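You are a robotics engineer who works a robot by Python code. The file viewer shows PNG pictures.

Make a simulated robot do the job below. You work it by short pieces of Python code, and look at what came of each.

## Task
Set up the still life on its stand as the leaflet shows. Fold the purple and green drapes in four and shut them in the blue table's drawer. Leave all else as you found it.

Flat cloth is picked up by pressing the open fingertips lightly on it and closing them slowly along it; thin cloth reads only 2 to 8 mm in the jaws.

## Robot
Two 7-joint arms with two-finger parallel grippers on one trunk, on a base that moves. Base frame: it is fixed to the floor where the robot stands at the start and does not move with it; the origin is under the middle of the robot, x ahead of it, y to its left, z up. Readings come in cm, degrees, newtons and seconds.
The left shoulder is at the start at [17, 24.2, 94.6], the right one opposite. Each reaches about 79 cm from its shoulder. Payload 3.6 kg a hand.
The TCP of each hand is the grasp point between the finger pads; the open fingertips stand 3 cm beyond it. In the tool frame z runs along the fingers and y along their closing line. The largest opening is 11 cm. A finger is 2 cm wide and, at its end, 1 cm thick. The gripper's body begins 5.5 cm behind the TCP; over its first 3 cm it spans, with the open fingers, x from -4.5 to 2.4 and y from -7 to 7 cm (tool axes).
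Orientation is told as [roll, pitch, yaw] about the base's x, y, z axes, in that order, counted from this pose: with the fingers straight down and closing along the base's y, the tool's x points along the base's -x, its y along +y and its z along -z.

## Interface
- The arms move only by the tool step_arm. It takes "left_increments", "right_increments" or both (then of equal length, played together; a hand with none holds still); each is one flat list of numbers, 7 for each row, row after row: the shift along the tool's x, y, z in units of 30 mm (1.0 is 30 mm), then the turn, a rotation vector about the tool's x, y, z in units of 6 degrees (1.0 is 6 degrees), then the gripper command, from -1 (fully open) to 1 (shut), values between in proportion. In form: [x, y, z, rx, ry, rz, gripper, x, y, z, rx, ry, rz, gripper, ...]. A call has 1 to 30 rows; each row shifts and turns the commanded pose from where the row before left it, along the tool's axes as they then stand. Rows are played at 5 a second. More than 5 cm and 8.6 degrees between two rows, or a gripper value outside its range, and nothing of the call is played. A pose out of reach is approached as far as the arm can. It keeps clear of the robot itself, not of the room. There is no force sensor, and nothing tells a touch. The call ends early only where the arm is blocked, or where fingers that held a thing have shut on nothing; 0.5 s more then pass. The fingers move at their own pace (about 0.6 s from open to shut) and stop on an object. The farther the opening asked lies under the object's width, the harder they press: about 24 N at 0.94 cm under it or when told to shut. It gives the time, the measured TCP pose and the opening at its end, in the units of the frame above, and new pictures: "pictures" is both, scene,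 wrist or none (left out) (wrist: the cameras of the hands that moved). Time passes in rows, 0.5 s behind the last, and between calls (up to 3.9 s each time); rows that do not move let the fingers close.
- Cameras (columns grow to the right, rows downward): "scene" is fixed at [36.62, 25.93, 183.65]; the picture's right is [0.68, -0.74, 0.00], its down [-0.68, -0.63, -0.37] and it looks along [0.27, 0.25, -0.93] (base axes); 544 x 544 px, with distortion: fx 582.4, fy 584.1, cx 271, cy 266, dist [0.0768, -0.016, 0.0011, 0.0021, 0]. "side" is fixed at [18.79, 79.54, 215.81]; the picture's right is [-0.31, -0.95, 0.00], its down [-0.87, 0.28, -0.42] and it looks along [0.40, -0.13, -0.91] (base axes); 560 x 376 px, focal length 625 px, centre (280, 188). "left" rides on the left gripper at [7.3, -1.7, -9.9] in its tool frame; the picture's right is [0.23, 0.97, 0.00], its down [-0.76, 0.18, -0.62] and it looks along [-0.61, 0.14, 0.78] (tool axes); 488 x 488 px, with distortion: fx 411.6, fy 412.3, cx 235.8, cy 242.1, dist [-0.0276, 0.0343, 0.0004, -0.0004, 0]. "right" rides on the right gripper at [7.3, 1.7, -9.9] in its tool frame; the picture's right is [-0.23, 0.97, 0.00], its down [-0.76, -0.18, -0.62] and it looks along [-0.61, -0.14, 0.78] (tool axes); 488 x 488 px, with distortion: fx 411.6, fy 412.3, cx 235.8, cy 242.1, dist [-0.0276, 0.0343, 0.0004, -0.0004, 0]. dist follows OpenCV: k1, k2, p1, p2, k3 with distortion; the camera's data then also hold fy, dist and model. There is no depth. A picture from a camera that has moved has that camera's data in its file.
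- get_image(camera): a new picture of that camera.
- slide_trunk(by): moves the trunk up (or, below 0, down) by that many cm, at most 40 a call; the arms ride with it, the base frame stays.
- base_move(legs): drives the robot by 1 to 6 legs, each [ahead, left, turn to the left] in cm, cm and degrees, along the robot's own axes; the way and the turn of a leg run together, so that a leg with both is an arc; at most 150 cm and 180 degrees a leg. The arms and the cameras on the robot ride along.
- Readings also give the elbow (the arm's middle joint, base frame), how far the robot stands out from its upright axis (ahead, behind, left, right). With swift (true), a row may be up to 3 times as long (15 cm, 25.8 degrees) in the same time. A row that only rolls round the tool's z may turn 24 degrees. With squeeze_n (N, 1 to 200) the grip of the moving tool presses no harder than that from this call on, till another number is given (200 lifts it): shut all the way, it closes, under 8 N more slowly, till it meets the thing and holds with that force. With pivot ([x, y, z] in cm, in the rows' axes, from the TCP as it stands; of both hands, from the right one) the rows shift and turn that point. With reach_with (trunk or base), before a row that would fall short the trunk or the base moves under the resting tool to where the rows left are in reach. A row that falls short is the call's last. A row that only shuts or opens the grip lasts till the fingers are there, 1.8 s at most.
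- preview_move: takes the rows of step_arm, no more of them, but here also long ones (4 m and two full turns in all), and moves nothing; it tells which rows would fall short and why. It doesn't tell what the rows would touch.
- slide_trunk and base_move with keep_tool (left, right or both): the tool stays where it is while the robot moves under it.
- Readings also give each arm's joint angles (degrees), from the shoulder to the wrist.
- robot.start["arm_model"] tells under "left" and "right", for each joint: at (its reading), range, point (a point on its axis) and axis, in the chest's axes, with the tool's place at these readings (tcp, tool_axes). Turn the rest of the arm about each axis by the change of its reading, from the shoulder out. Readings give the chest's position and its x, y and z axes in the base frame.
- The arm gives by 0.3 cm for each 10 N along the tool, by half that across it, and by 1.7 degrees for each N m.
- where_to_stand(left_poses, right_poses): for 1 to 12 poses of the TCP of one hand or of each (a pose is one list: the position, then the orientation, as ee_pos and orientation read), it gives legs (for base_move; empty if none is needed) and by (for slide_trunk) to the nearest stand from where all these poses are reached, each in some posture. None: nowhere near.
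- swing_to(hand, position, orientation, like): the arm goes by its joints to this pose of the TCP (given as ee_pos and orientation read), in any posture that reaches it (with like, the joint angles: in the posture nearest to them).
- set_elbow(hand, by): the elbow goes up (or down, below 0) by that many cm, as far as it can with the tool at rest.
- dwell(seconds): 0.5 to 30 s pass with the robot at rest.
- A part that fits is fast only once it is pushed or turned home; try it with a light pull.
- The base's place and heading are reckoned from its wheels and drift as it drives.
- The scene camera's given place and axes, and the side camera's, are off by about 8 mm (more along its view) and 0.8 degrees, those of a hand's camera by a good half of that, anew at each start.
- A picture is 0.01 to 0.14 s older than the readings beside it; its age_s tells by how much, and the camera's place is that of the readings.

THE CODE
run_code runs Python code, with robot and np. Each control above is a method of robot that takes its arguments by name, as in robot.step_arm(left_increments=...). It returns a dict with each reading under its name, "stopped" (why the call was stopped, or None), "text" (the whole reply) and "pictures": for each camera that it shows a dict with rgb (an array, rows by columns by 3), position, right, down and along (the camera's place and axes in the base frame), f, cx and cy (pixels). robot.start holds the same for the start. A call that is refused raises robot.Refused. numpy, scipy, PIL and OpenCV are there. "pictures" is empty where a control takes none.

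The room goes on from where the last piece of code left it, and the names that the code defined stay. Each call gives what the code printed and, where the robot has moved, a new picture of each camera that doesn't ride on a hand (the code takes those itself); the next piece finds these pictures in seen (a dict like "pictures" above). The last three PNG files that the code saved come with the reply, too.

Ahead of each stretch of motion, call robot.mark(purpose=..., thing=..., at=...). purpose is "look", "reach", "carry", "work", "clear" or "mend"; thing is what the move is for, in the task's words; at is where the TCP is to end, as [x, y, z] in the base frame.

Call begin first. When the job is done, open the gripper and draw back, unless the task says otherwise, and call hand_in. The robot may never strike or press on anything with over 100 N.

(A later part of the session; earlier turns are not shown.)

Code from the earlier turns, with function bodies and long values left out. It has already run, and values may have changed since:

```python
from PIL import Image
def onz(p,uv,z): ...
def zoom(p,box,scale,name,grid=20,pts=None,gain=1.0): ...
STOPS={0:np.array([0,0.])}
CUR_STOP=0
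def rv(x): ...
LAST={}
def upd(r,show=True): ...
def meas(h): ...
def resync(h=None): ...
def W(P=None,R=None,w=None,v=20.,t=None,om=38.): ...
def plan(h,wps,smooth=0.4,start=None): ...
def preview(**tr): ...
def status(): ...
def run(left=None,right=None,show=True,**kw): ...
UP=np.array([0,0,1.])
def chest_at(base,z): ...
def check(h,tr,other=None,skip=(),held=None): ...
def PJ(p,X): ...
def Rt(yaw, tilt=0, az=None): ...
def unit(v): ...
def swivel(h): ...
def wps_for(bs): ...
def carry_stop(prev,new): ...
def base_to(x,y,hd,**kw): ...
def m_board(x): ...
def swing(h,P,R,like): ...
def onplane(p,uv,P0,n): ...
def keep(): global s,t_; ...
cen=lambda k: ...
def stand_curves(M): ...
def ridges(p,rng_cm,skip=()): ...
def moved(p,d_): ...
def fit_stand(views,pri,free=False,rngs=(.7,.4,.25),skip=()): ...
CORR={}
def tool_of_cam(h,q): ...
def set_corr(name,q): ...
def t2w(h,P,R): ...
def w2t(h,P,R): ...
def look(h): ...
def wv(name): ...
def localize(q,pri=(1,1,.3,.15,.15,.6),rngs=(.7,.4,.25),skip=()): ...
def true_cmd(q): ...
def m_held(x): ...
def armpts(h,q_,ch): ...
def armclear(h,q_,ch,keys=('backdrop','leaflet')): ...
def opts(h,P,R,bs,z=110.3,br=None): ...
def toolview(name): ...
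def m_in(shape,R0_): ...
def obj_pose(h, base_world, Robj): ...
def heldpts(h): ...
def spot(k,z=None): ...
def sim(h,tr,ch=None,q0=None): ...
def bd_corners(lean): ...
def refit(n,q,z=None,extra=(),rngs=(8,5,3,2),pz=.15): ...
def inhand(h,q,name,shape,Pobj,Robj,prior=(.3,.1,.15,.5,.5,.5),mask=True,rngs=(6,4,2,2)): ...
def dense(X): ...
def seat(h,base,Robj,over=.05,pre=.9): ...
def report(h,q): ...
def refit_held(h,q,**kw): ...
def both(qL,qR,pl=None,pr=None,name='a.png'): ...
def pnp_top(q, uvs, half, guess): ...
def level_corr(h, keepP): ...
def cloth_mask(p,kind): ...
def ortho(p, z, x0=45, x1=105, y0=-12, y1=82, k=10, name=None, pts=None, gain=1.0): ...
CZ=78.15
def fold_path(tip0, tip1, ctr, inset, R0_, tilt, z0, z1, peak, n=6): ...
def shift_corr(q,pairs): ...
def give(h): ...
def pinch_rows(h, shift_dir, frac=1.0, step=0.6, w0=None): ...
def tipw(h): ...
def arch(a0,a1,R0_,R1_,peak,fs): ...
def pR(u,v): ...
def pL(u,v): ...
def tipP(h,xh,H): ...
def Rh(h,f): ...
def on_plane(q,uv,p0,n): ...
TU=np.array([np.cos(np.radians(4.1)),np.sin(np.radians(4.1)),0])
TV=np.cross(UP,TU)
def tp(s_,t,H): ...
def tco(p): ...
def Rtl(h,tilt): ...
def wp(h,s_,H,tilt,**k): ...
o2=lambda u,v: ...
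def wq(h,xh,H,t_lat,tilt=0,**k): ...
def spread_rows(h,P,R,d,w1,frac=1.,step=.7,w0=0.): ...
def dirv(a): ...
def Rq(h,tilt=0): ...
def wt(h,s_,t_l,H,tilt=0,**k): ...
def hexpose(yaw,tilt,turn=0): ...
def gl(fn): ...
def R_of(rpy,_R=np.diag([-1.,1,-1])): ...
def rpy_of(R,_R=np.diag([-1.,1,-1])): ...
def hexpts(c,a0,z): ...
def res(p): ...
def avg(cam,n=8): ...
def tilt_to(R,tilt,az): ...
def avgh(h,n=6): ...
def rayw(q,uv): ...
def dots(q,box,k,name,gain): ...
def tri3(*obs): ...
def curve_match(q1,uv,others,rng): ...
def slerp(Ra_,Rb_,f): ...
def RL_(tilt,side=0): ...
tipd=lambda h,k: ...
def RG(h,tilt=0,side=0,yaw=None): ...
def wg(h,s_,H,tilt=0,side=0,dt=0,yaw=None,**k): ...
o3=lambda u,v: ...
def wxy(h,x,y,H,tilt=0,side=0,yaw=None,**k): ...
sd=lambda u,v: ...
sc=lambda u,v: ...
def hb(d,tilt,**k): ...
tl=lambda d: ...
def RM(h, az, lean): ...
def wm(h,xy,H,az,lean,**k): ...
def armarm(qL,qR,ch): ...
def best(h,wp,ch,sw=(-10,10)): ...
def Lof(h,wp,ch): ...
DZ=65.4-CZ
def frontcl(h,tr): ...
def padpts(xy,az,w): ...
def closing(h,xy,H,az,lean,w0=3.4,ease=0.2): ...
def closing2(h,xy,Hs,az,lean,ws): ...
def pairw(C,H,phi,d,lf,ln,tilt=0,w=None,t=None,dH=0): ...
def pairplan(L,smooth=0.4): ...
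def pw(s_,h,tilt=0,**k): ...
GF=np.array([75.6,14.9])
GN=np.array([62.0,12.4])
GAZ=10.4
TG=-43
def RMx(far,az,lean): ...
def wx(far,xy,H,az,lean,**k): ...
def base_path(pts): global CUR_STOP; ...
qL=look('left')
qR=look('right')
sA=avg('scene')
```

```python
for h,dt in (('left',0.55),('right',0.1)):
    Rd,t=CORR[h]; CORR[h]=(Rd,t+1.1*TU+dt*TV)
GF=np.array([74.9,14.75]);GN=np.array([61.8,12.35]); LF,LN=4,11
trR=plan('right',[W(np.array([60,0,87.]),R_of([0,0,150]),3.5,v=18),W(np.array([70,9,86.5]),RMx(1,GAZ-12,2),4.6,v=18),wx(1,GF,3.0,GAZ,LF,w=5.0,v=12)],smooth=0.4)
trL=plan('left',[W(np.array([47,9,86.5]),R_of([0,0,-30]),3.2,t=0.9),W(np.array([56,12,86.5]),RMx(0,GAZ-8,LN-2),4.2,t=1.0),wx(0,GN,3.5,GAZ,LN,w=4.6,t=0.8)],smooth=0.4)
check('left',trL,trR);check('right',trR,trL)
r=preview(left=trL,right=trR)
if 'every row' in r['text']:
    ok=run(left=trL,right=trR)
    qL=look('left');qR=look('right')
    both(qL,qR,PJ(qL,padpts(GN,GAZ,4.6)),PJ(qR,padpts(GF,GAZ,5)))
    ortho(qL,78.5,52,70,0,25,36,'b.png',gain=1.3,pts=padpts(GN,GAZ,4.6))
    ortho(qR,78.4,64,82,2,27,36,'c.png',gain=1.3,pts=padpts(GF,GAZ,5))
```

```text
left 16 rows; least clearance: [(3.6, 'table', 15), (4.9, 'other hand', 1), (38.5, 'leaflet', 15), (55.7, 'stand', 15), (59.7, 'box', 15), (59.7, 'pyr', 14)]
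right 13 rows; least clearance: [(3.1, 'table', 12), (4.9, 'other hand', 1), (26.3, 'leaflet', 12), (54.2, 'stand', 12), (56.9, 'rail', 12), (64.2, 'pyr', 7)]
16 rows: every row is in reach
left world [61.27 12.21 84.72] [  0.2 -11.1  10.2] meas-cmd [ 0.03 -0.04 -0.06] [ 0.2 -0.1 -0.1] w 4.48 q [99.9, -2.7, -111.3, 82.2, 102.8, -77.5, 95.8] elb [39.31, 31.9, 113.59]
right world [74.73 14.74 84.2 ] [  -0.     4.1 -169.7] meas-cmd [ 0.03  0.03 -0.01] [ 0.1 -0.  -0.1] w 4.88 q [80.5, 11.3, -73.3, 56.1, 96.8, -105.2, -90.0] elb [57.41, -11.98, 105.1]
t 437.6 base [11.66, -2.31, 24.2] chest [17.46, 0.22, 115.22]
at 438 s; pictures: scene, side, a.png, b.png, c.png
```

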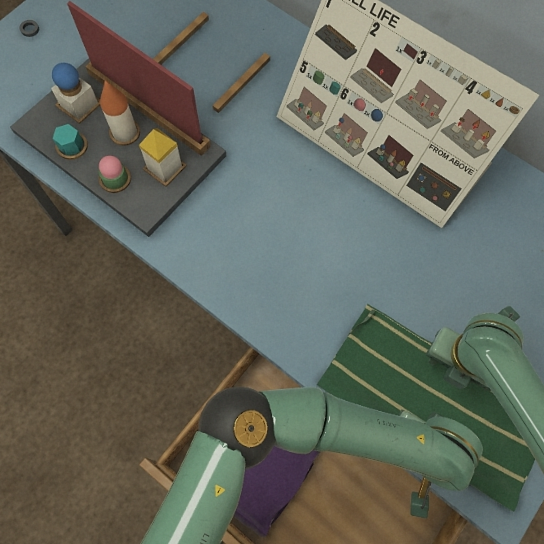

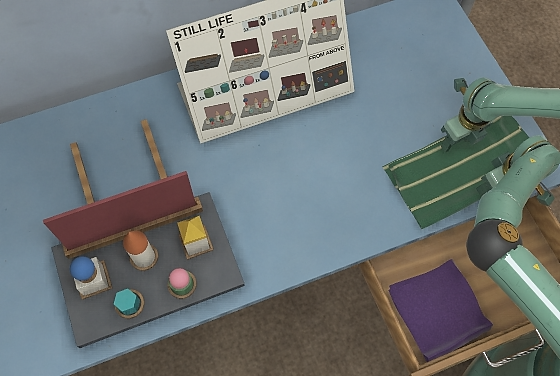

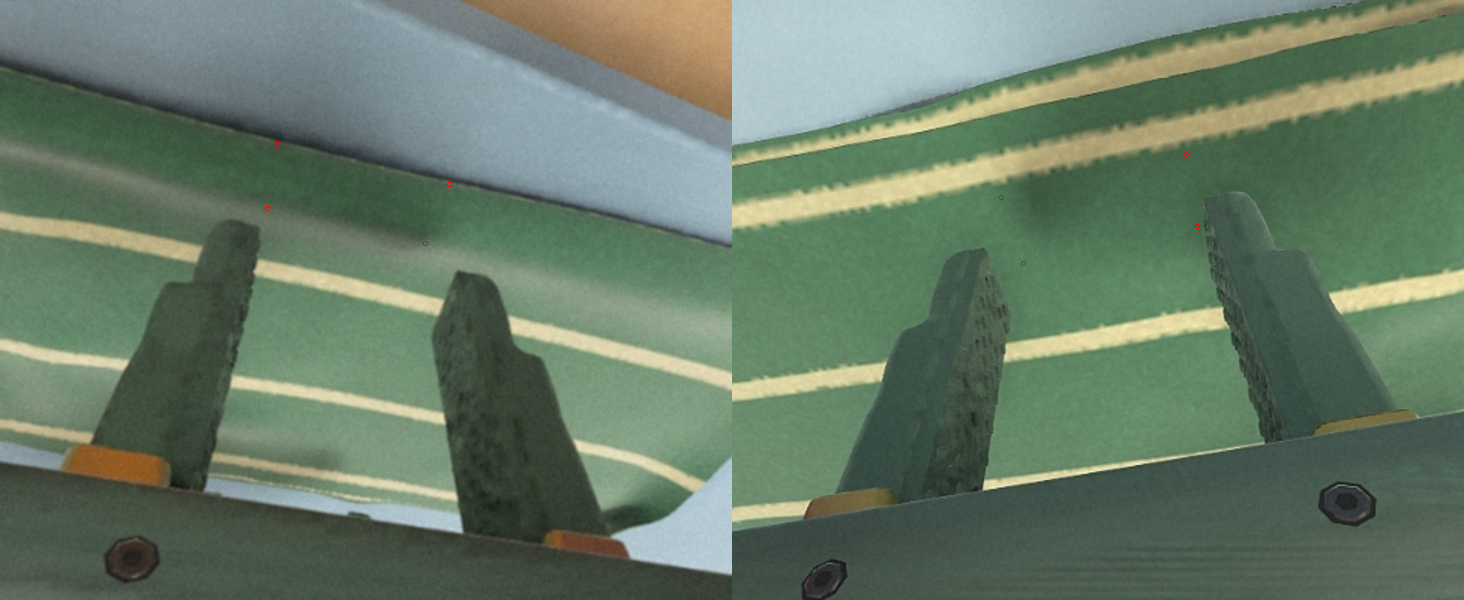

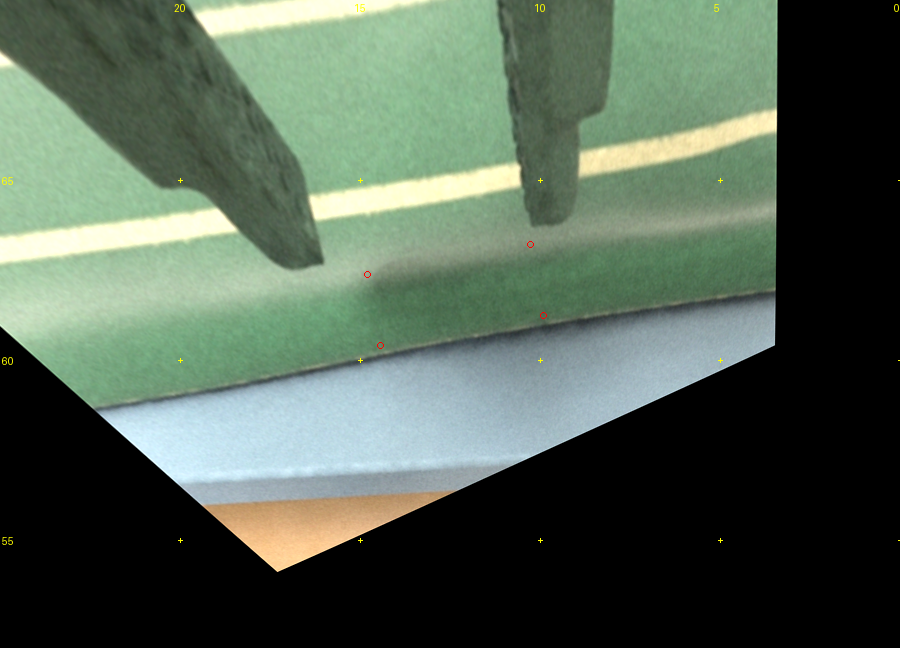

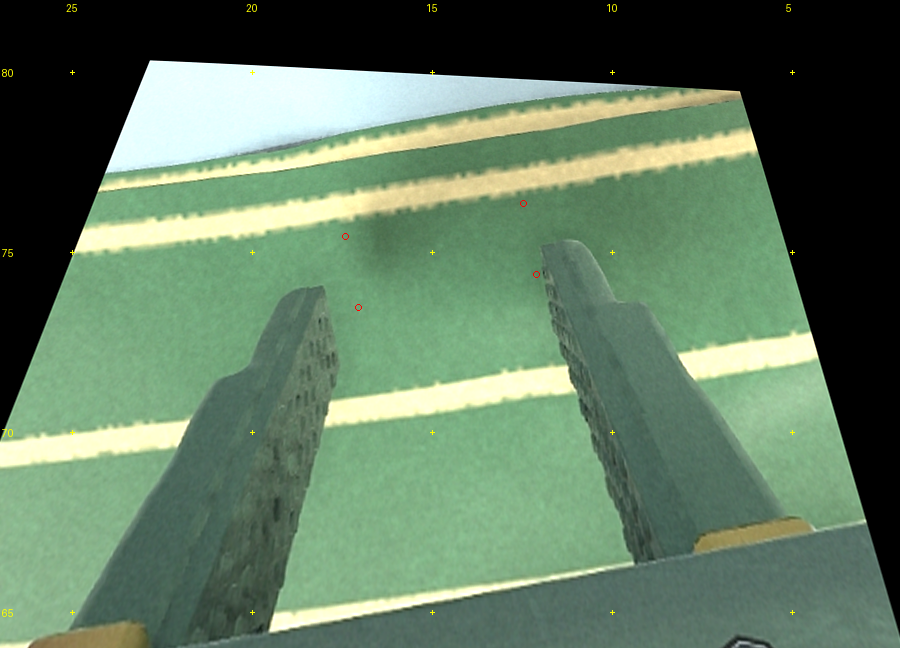

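```python
tA=avg('side'); sA=avg('scene')
def keypts(h):
    P,R=t2w(h,*meas(h)); w=LAST[h+'_width']; sg=-1 if h=='left' else 1
    L=[[x,y*(w/2+e),3] for x in(-1,1) for y in(-1,1) for e in (0,1)]+[[7.3,1.7*sg,-9.9]]
    return P+np.array(L)@R.T
pts=np.vstack([keypts('left'),keypts('right')])
zoom(tA,(425,70,560,205),7,'a.png',grid=0,pts=PJ(tA,pts),gain=1.2)
zoom(sA,(390,295,544,525),4.5,'b.png',grid=0,pts=PJ(sA,pts),gain=1.4)
ortho(qL,78.3,55,90,-12,40,18,'c.png',gain=1.3,pts=np.array([[57,30.6,0],[74.8,33.3,0],[80.7,-2.3,0],[63.2,-6.8,0],[68,32.1,0],[68.5,-5.3,0]]));
```

```text
at 438 s; pictures: a.png, b.png, c.png
```

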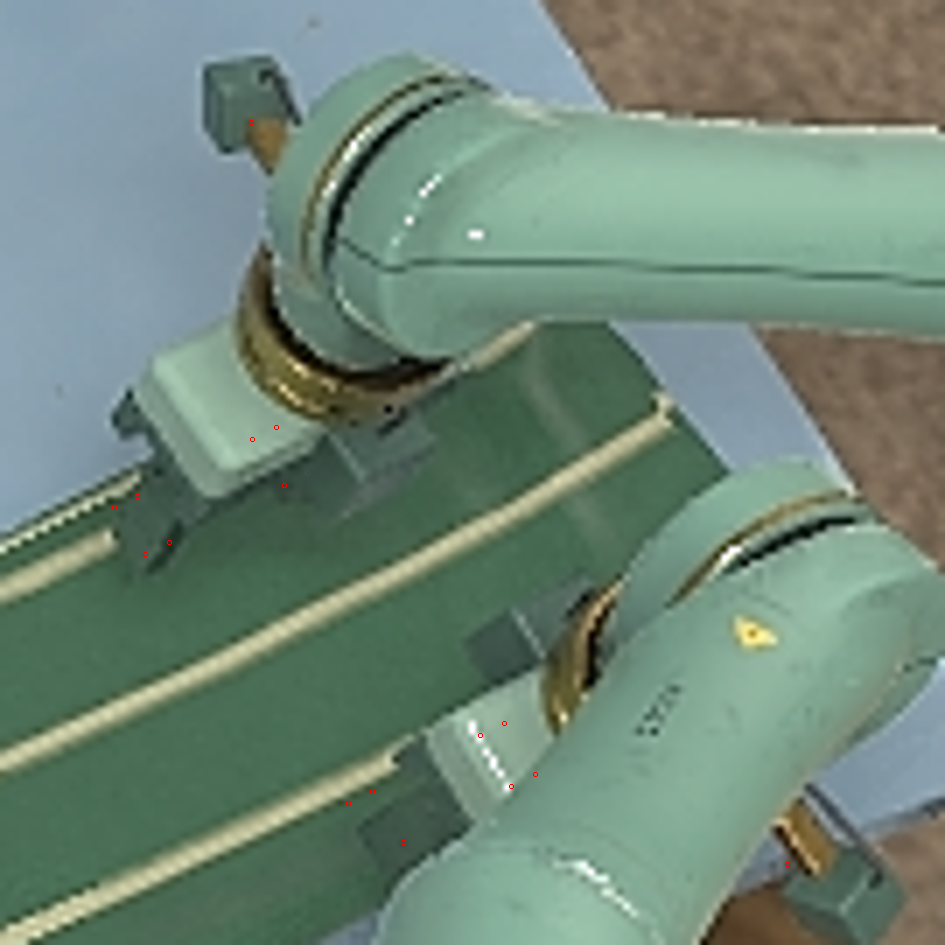

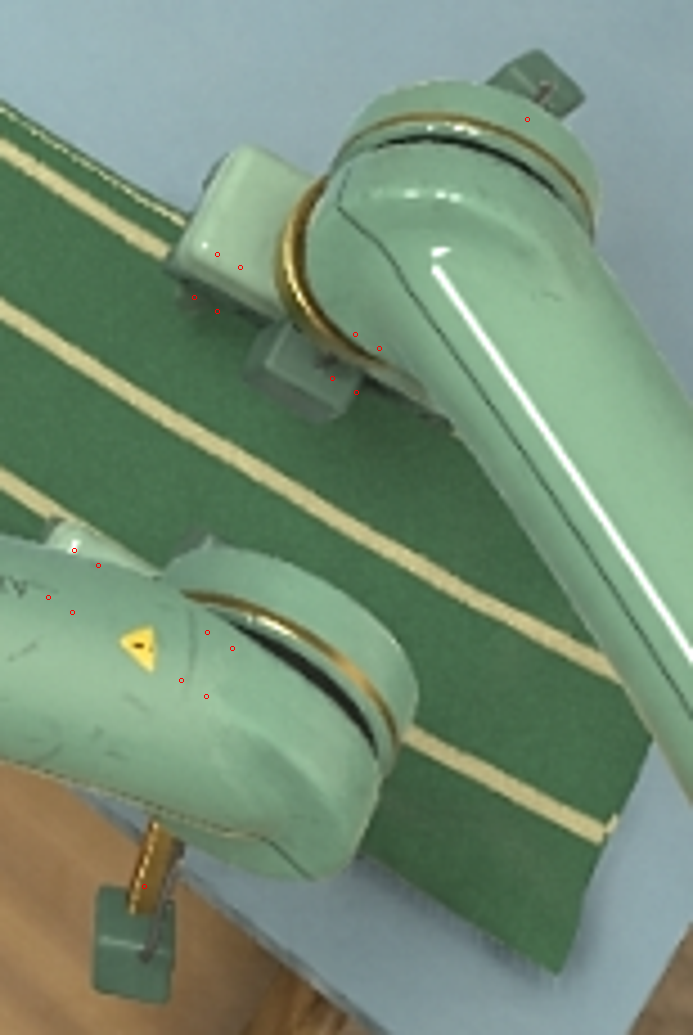

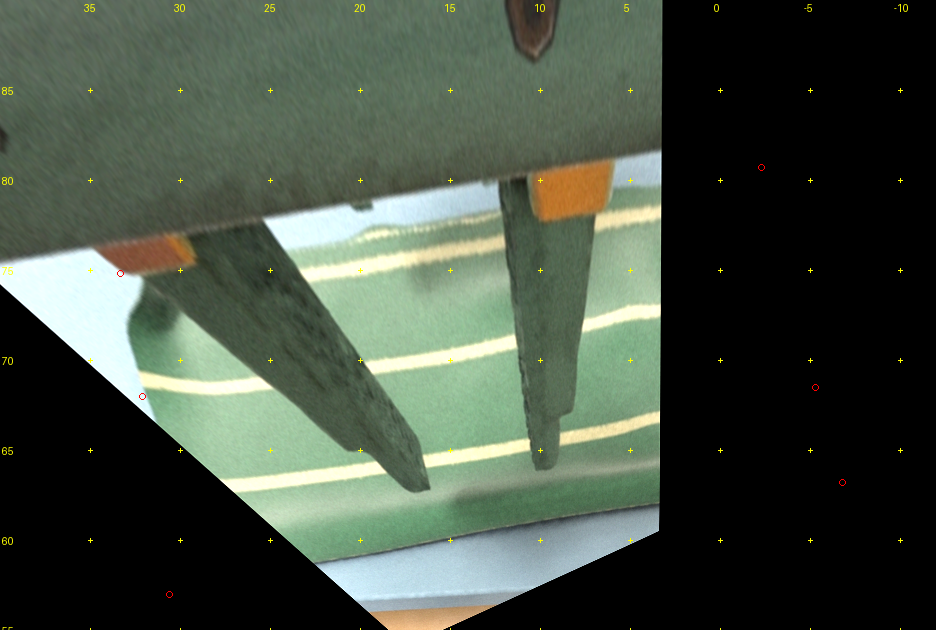

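```python
GF=np.array([75.8,14.8]);GN=np.array([62.7,12.35])
gL0,_=give('left'); gR0,_=give('right'); print(gL0.round(2),gR0.round(2))
HL,HR=-0.25,-0.3
trL=plan('left',[wx(0,GN,1.5,GAZ,LN,w=4.6,t=0.4),wx(0,GN,HL,GAZ,LN,w=4.6,t=0.6)],smooth=0.2); trR=plan('right',[wx(1,GF,1.0,GAZ,LF,w=5,t=0.4),wx(1,GF,HR,GAZ,LF,w=5,t=0.6)],smooth=0.2)
r=preview(left=trL,right=trR)
if 'every row' in r['text']:
    robot.mark(purpose='reach',thing='green drape (middle line, both hands)',at=[75.6,14.8,81.0])
    ok=run(left=trL,right=trR)
    gL,qL=give('left'); gR,qR=give('right'); print('press',(gL-gL0).round(2),(gR-gR0).round(2))
    both(qL,qR)
```

```text
[ 0.07  0.02 -0.13] [-0.02  0.04  0.05]
6 rows: every row is in reach
left world [62.19 12.21 81.29] [  0.  -11.2  10.2] meas-cmd [ 0.05 -0.04  0.26] [ 0.  -0.2 -0.2] w 4.44 q [94.8, -4.6, -112.3, 75.9, 99.3, -74.8, 92.4] elb [39.4, 30.89, 110.81]
right world [75.59 14.82 81.15] [  -0.     4.2 -169.7] meas-cmd [-0.01  0.06  0.24] [ 0.1 -0.1 -0.1] w 4.88 q [78.5, 8.3, -73.0, 48.0, 92.4, -99.4, -97.0] elb [56.5, -10.68, 104.0]
t 439.1 base [11.66, -2.31, 24.2] chest [17.35, 0.19, 115.25]
press [ 0.02 -0.03  0.32] [-0.03  0.02  0.24]
at 439 s; pictures: scene, side, a.png
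```

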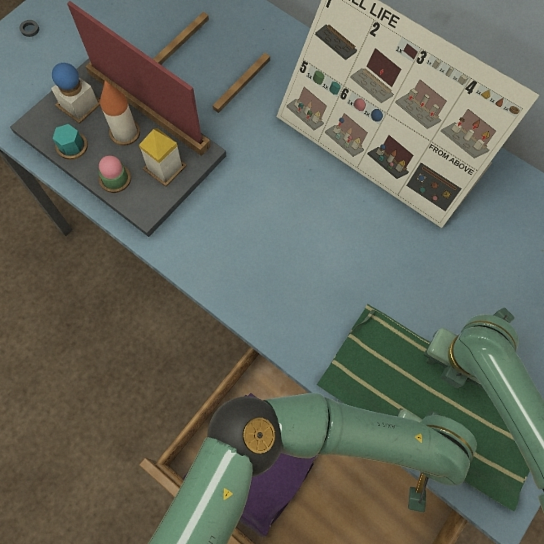

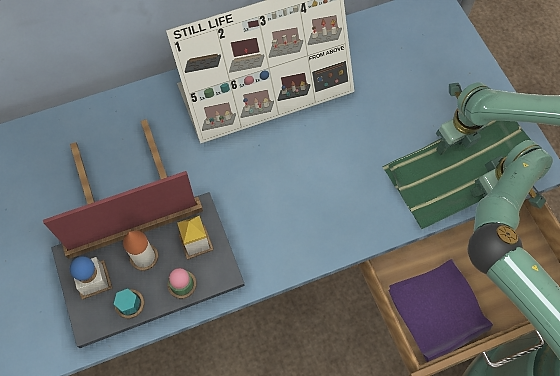

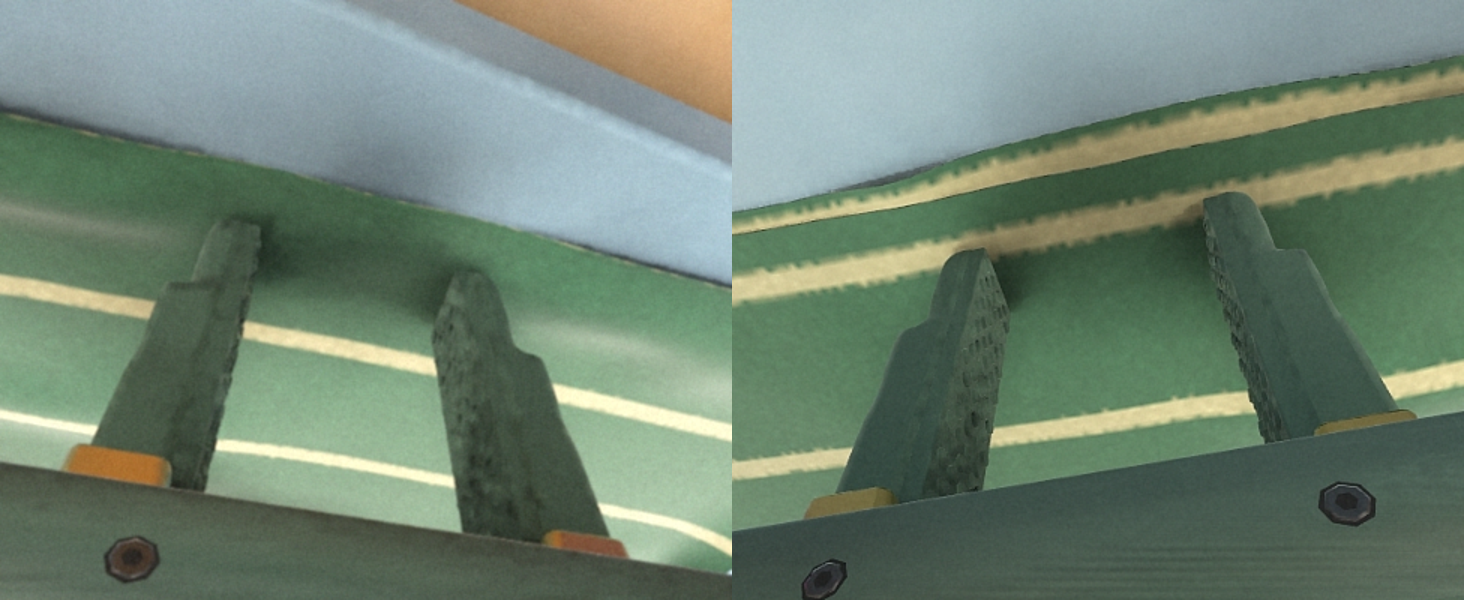

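```python
def closing3(h,far,xy,Hs,az,lean,ws):
    tr=[]
    for w,H in zip(ws,Hs):
        k=wx(far,xy,H,az,lean); P,R=w2t(h,k['P'],k['R']); tr.append((P,R,float(w)))
    return tr
robot.mark(purpose='work',thing='green drape (pinch the middle line for the second fold)',at=[75.6,14.8,81.2])
n=8
ok=run(left=closing3('left',0,GN,HL+np.linspace(0.01,0.08,n),GAZ,LN,np.linspace(4.25,1.8,n)),right=closing3('right',1,GF,HR+np.linspace(-0.01,-0.05,n),GAZ,LF,np.linspace(4.6,1.8,n)))
gL,qL=give('left'); gR,qR=give('right'); print('press',(gL-gL0).round(2),(gR-gR0).round(2))
Image.fromarray(np.hstack([zoom(qL,(100,50,400,330),2.5,None,grid=0,gain=1.5),zoom(qR,(100,30,400,310),2.5,None,grid=0,gain=1.5)])).save('a.png')
```

```text
left world [62.15 12.13 81.29] [ -0.1 -11.   10.4] meas-cmd [ 0.01 -0.12  0.18] [-0.1 -0.   0. ] w 1.85 q [94.8, -4.5, -112.2, 76.0, 99.4, -74.9, 92.5] elb [39.4, 30.89, 110.81]
right world [75.59 14.85 81.14] [  -0.     3.8 -169.5] meas-cmd [-0.01  0.09  0.28] [0.  0.3 0.1] w 1.89 q [78.5, 8.0, -72.8, 47.4, 92.6, -99.7, -97.4] elb [56.49, -10.5, 104.1]
t 442.5 base [11.66, -2.31, 24.1] chest [17.37, 0.17, 115.22]
press [-0.01 -0.09  0.21] [-0.03  0.07  0.27]
at 442 s; pictures: scene, side, a.png
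```

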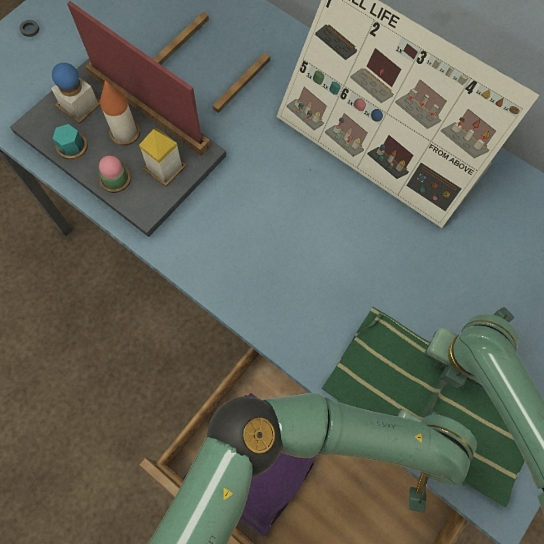

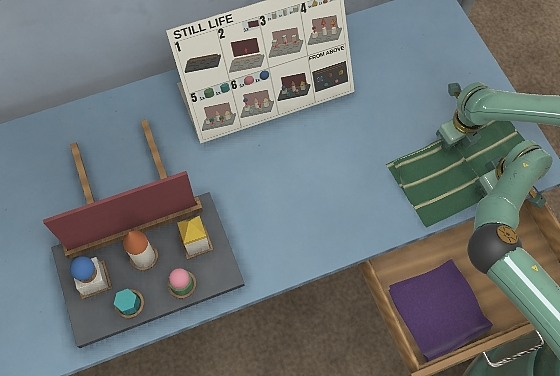

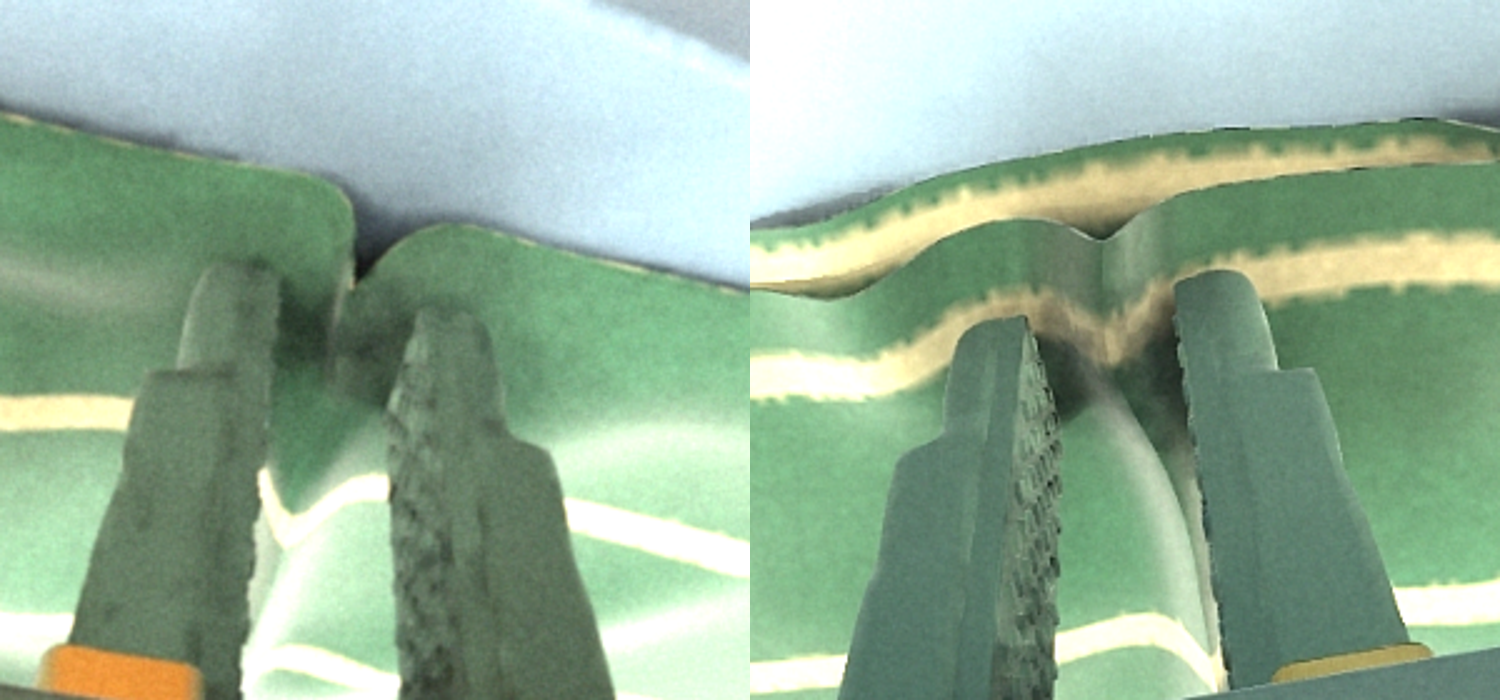

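```python
ws=[1.35,0.9,0.45,0.0,0.0]
ok=run(left=closing3('left',0,GN,HL+np.array([0.09,0.10,0.13,0.2,0.25]),GAZ,LN,ws),right=closing3('right',1,GF,HR+np.array([-0.04,-0.03,0.02,0.12,0.2]),GAZ,LF,ws))
gL,qL=give('left'); gR,qR=give('right'); print('press',(gL-gL0).round(2),(gR-gR0).round(2))
Image.fromarray(np.hstack([zoom(qL,(100,50,400,330),2.5,None,grid=0,gain=1.5),zoom(qR,(100,30,400,310),2.5,None,grid=0,gain=1.5)])).save('a.png')
if LAST['left_width']>0.15 and LAST['right_width']>0.15:
    robot.mark(purpose='work',thing='green drape (lift by the middle line to fold it)',at=[75.6,14.8,85.2])
    ok=run(left=plan('left',[wx(0,GN,4,GAZ,LN,t=0.9)],smooth=0.3),right=plan('right',[wx(1,GF,4,GAZ,LF,t=0.9)],smooth=0.3))
    qL=look('left');qR=look('right'); both(qL,qR,name='b.png')
    tA=avg('side'); zoom(tA,(380,70,560,240),5,'c.png',grid=0,gain=1.3)
```

```text
left world [62.16 12.17 81.31] [ -0.1 -11.4  10.4] meas-cmd [ 0.02 -0.08  0.03] [-0.  -0.4  0. ] w 0.22 q [95.0, -4.4, -112.3, 76.7, 98.8, -74.8, 93.1] elb [39.31, 31.0, 110.9]
right world [75.6  14.83 81.16] [   0.1    4.  -169.4] meas-cmd [0.   0.07 0.05] [-0.1  0.   0.2] w 0.22 q [78.5, 8.3, -72.9, 48.1, 92.5, -99.9, -97.0] elb [56.61, -10.61, 104.0]
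t 444.5 base [11.66, -2.31, 24.2] chest [17.44, 0.21, 115.22]
press [-0.02 -0.03  0.06] [-0.01  0.05  0.04]
left world [62.15 12.24 85.29] [ -0.1 -11.4  10.4] meas-cmd [ 0.01 -0.01  0.01] [-0.  -0.4  0. ] w 0.22 q [99.5, -3.0, -110.0, 80.3, 103.2, -78.2, 94.6] elb [39.4, 31.69, 113.41]
right world [75.6  14.81 85.21] [   0.2    4.1 -169.4] meas-cmd [ 0.01  0.05 -0.  ] [-0.1 -0.1  0.2] w 0.22 q [81.4, 10.2, -71.7, 53.3, 96.9, -106.6, -91.7] elb [57.4, -11.4, 105.6]
t 446.0 base [11.66, -2.31, 24.2] chest [17.46, 0.22, 115.23]
at 446 s; pictures: scene, side, a.png, b.png, c.png
```

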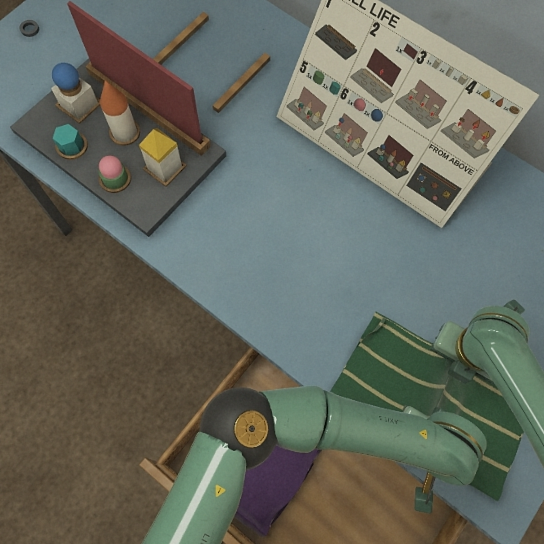

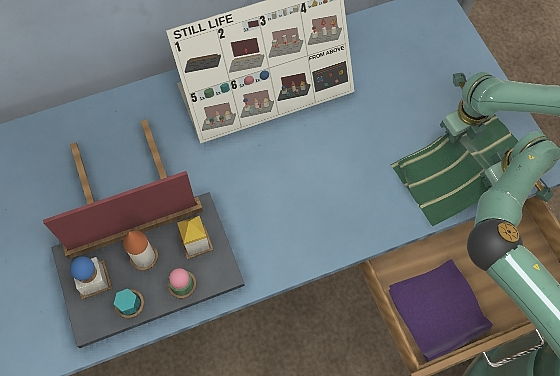

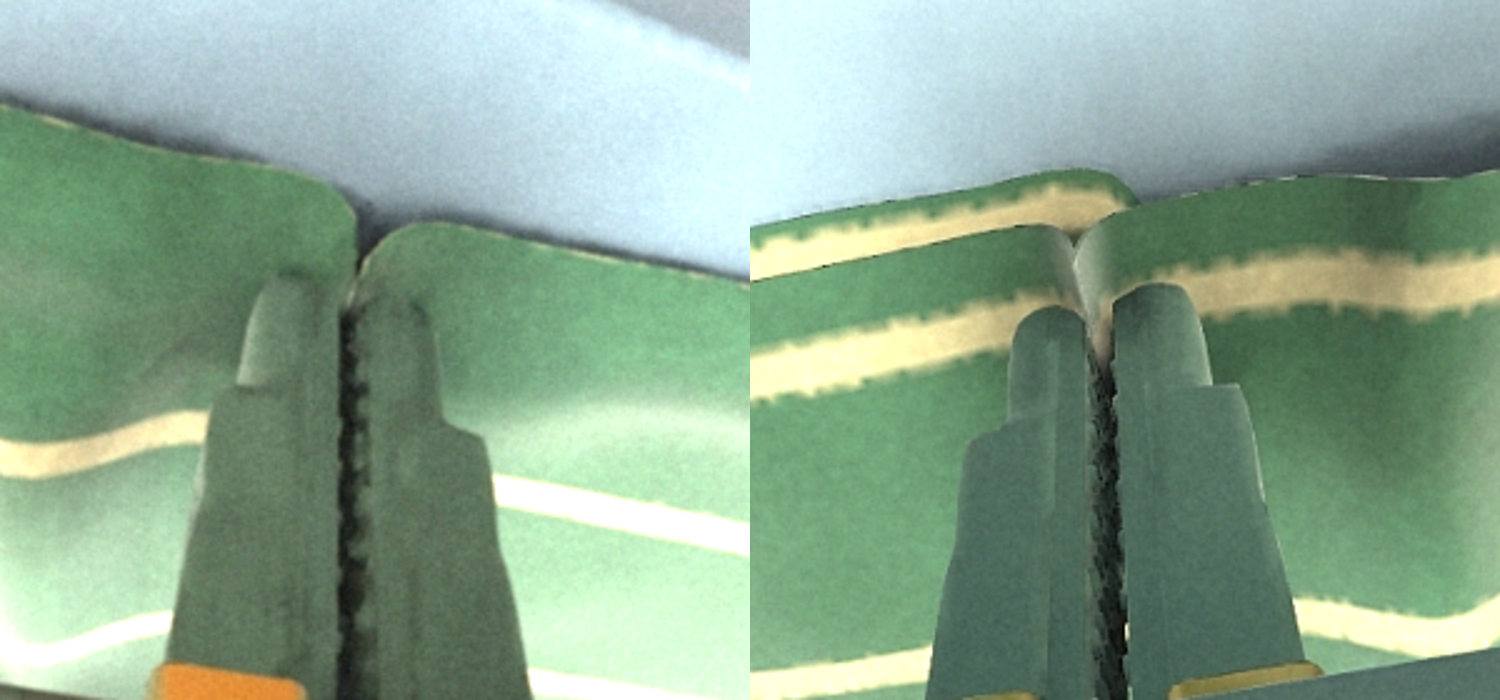

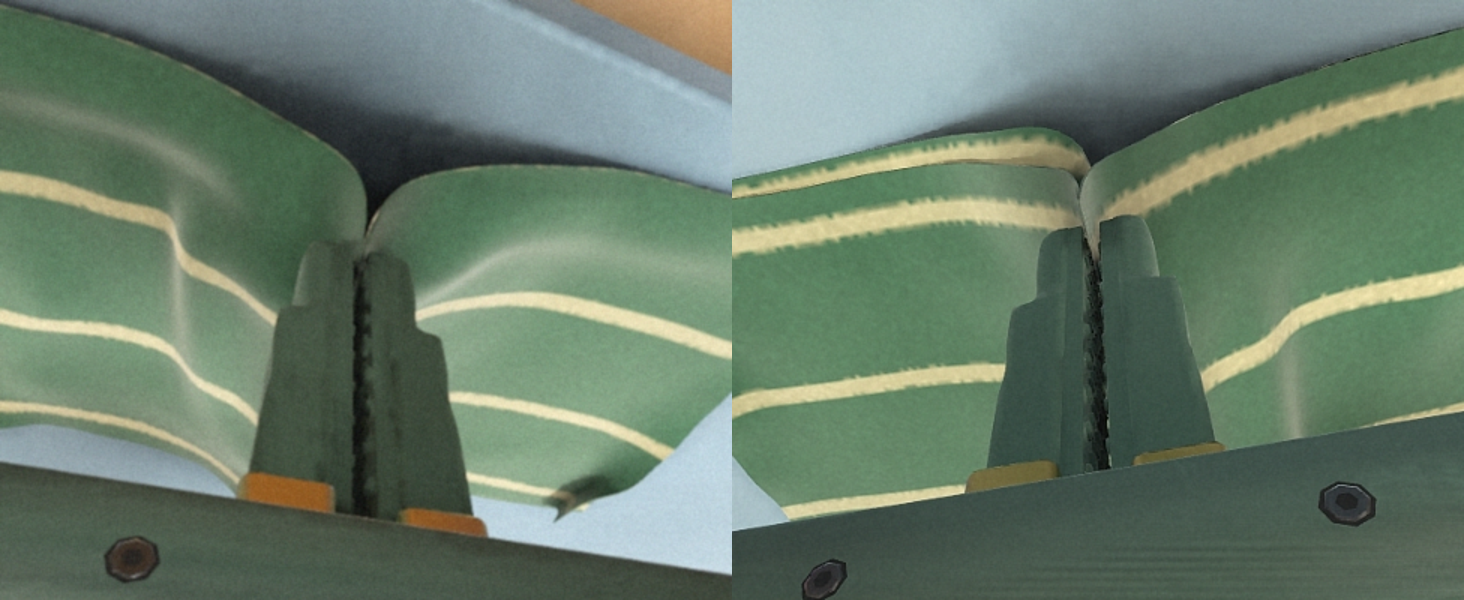

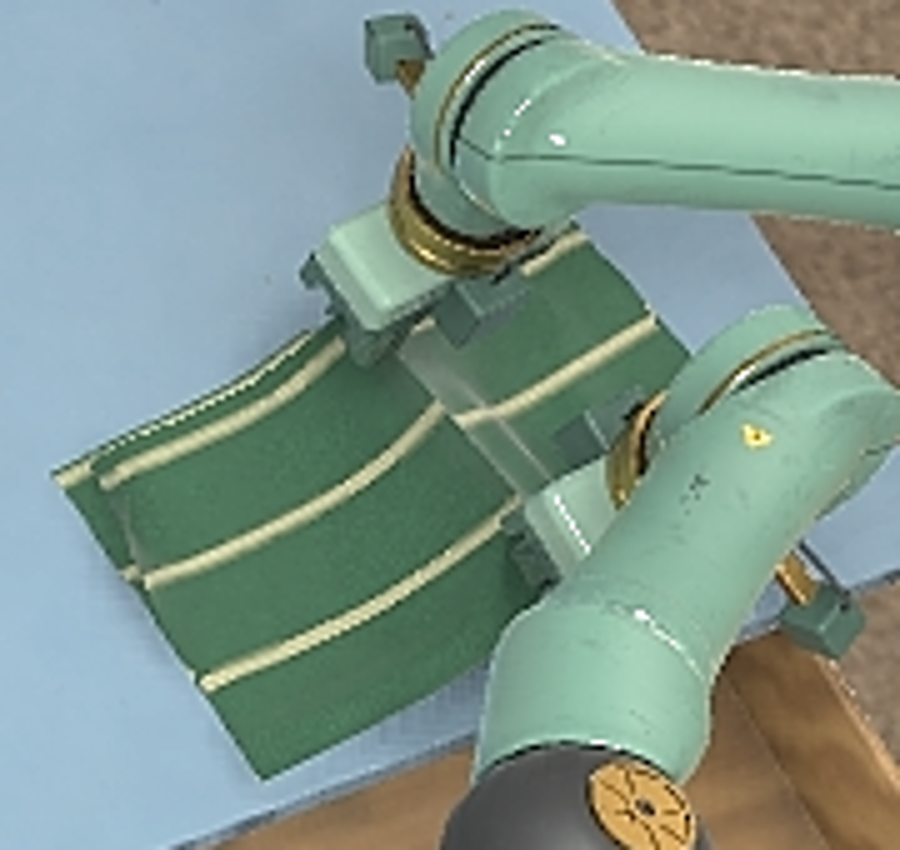

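```python
def pairx(C,H,phi,d,lf,ln,tilt=0,w=None,t=None):
    # phi: azimuth from the near (left) hand to the far (right) hand; returns [left,right]
    u=np.array([np.cos(np.radians(phi)),np.sin(np.radians(phi)),0]); out=[]
    for far,sg,l in((0,-1,ln),(1,1,lf)):
        R=rv(u*tilt)@RMx(far,phi,l); tip=np.array([C[0],C[1],CZ+H])+sg*u*d/2
        out.append(W(tip-3*R[:,2],R,w,t=t))
    return out
C0=(GF+GN)/2; d0=np.linalg.norm(GF-GN); ph0=np.degrees(np.arctan2(*(GF-GN)[::-1])); print(C0,d0,ph0)
trL,trR=pairplan([pairx(C0+[-0.4,0],11,ph0,d0,4,10,t=1.0)],0.3)
r=preview(left=trL,right=trR)
if 'every row' in r['text']:
    ok=run(left=trL,right=trR)
    qL=look('left');qR=look('right'); both(qL,qR,name='b.png')
    tA=avg('side'); zoom(tA,(380,70,560,240),5,'c.png',grid=0,gain=1.3)
```

```text
[69.25 13.57] 13.327133975465237 10.593245607818954
7 rows: every row is in reach
left world [61.84 12.21 92.06] [ -0.2 -10.4  10.8] meas-cmd [ 0.05 -0.04 -0.04] [-0.1 -0.4  0.2] w 0.22 q [107.1, -1.4, -106.0, 83.9, 112.8, -84.3, 96.1] elb [39.0, 32.5, 117.81]
right world [75.27 14.75 92.16] [   0.2    4.  -169.4] meas-cmd [ 0.08 -0.01  0.02] [-0.2  0.   0. ] w 0.22 q [87.3, 12.2, -70.4, 58.9, 106.2, -117.2, -83.5] elb [58.52, -12.1, 108.79]
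t 447.9 base [11.66, -2.31, 24.2] chest [17.47, 0.2, 115.22]
at 448 s; pictures: scene, side, b.png, c.png
```

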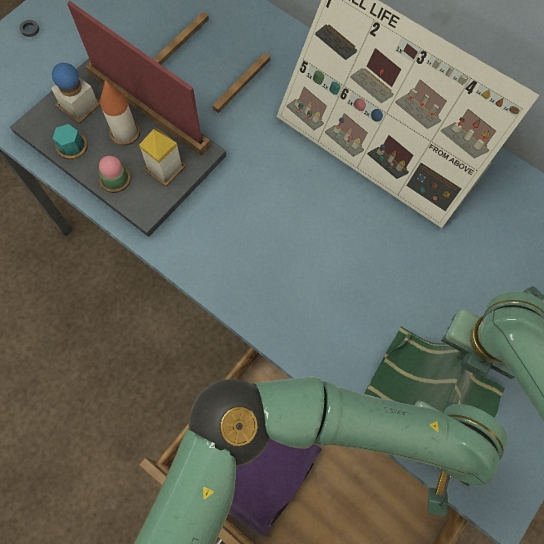

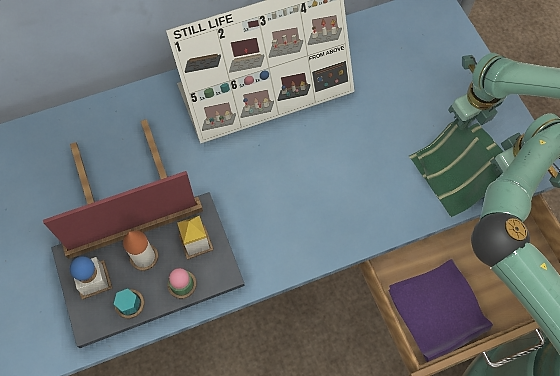

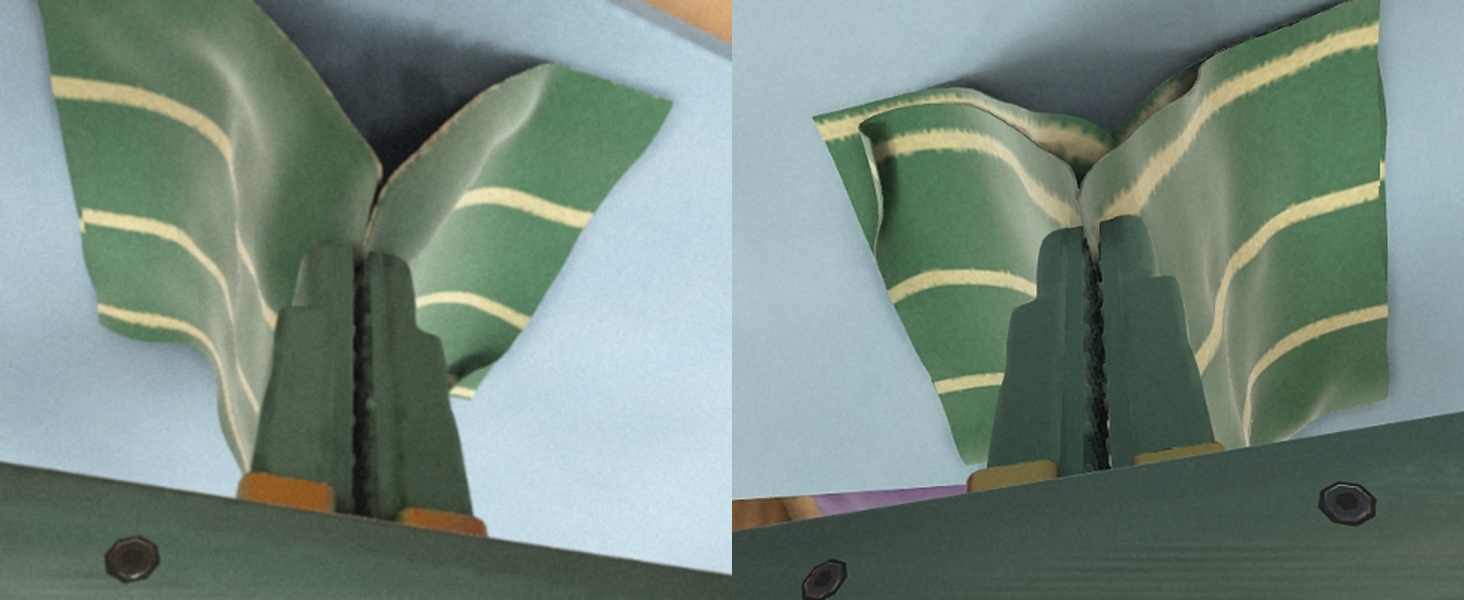

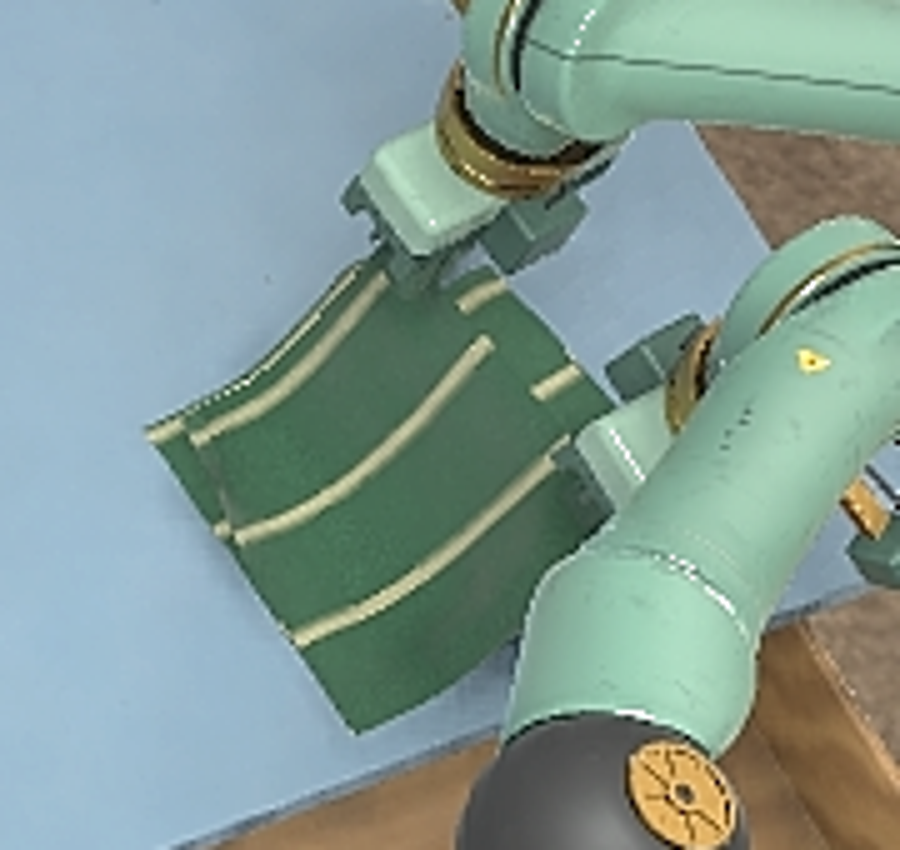

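```python
tl_,tr_=tipw('left')[0],tipw('right')[0]; u=unit(tr_-tl_)
for dz in (1,0,-1,-2,-3,-4,-6,-11):
    for ex in (3.0,2.2):
        X=tl_+u*np.sqrt((d0+ex)**2-min(dz,0)**2)+UP*dz; p=PJ(qR,X[None])[0]; print(dz,ex,(p*1.5+[732,0]).round(),end='  |  ')
    print()
ims=[look('right') for _ in range(6)]; qb=dict(ims[0]); qb['rgb']=np.mean([i['rgb'] for i in ims],0).round().astype(np.uint8)
zoom(qb,(130,20,350,200),5,'a.png',grid=0,gain=1.6);
```

```text
1 3.0 [1066.  146.]  |  1 2.2 [1076.  185.]  |  
0 3.0 [1067.  132.]  |  0 2.2 [1077.  170.]  |  
-1 3.0 [1069.  121.]  |  -1 2.2 [1078.  157.]  |  
-2 3.0 [1071.  115.]  |  -2 2.2 [1080.  149.]  |  
-3 3.0 [1074.  111.]  |  -3 2.2 [1082.  144.]  |  
-4 3.0 [1077.  111.]  |  -4 2.2 [1084.  142.]  |  
-6 3.0 [1083.  117.]  |  -6 2.2 [1090.  146.]  |  
-11 3.0 [1103.  166.]  |  -11 2.2 [1109.  193.]  |
at 448 s; pictures: a.png
```

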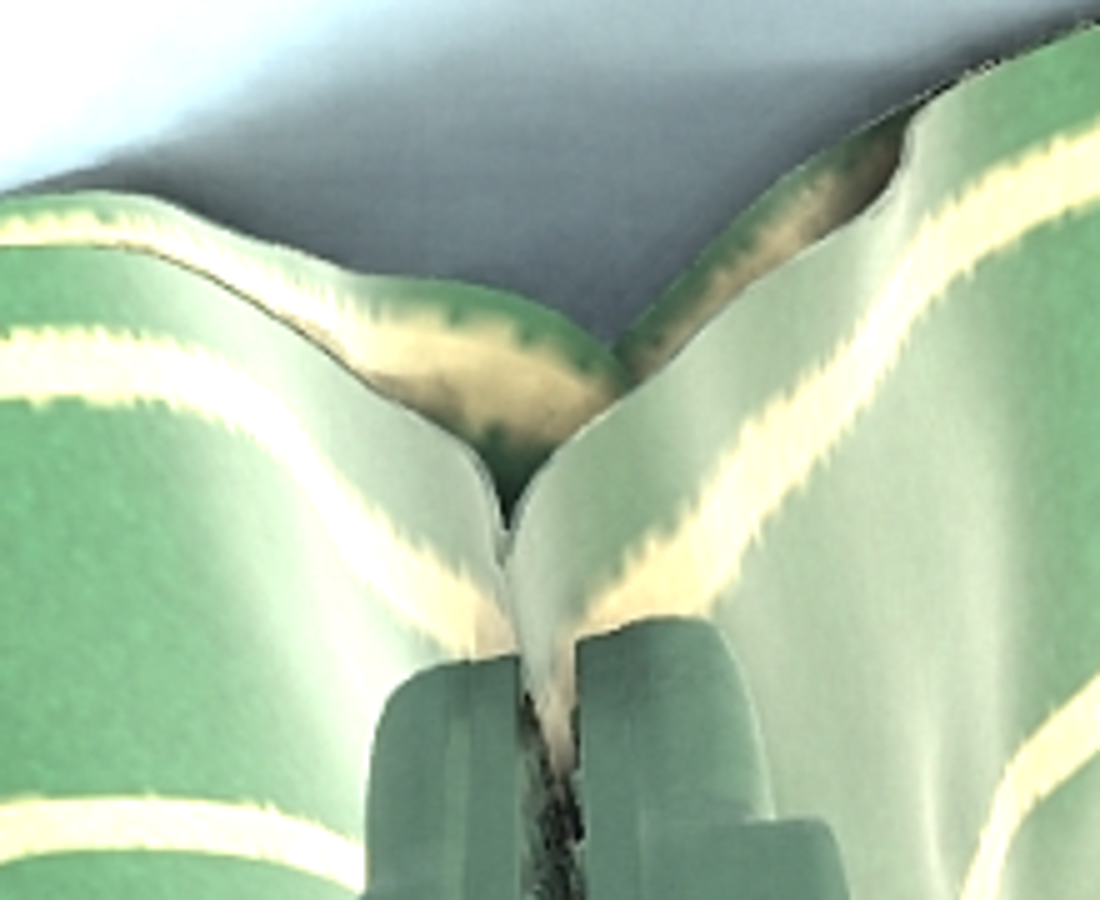

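```python
TG=-42.3; DS=d0; C1=tp(-6,TG,0)[:2]
def pg(s_,h,tilt=0,**k): return pairx(tp(s_,TG,0)[:2],DZ+h,-85.9,DS,-3,3,tilt=tilt,**k)
L=[pairx(C0+[-2,-0.3],18.5,ph0-3,DS,3,9,t=0.9),pairx(C0+[-6,-1],21,-14,DS,1,7,t=0.8),pairx(C0+[-11,-2],21.3,-40,DS,-1,5,t=0.9),pairx(C1+[3,0.5],21.3,-66,DS,-2,4,t=0.9),pairx(C1,21,-85.9,DS,-3,3,t=0.9)]
L2=[pg(-7,27,t=0.8),pg(-2,18,t=1.0),pg(-7,15,t=0.6),pg(-21.2,1.6,t=1.5),pg(-23.8,1.2,-8,t=0.4),pg(-23,6,-9,t=0.4),pg(-15,17,-3,t=0.6)]
a_,b_=pairplan(L+L2); r=preview(left=a_,right=b_)
trL,trR=pairplan(L); check('left',trL,trR);check('right',trR,trL)
if 'every row' in r['text']:
    robot.mark(purpose='carry',thing="green drape (folded, to the blue table's drawer)",at=[float(v) for v in L[-1][0]['P']])
    ok=run(left=trL,right=trR)
    qL=look('left');qR=look('right'); both(qL,qR,name='a.png')
    tA=avg('side'); zoom(tA,(400,110,560,300),5,'b.png',grid=0,gain=1.4)
    sA=avg('scene'); zoom(sA,(300,360,544,544),4,'c.png',grid=0,gain=1.5)
```

```text
51 rows: every row is in reach
left 24 rows; least clearance: [(4.4, 'other hand', 15), (11.4, 'table', 0), (40.9, 'leaflet', 0), (57.8, 'stand', 0), (60.2, 'pyr', 23), (61.4, 'backdrop', 3)]
right 24 rows; least clearance: [(4.4, 'other hand', 15), (11.5, 'table', 0), (28.9, 'leaflet', 0), (56.4, 'stand', 0), (57.5, 'backdrop', 0), (74.5, 'pyr', 22)]
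left world [ 50.26  16.38 102.06] [  0.2  -3.1 -86.2] meas-cmd [-0.01 -0.1  -0.08] [-0.1 -0.2 -0.3] w 0.18 q [106.1, 17.5, -84.8, 109.3, 134.8, -112.0, 17.5] elb [34.39, 41.5, 118.21]
right world [ 51.31   2.89 102.17] [ 0.2 -3.1 94. ] meas-cmd [0.07 0.01 0.02] [ 0.   0.2 -0.1] w 0.22 q [119.8, 38.1, -96.3, 130.1, 134.6, -98.4, 51.6] elb [58.78, -26.4, 123.37]
t 453.3 base [11.66, -2.31, 24.2] chest [17.45, 0.2, 115.23]
at 455 s; pictures: scene, side, a.png, b.png, c.png
```

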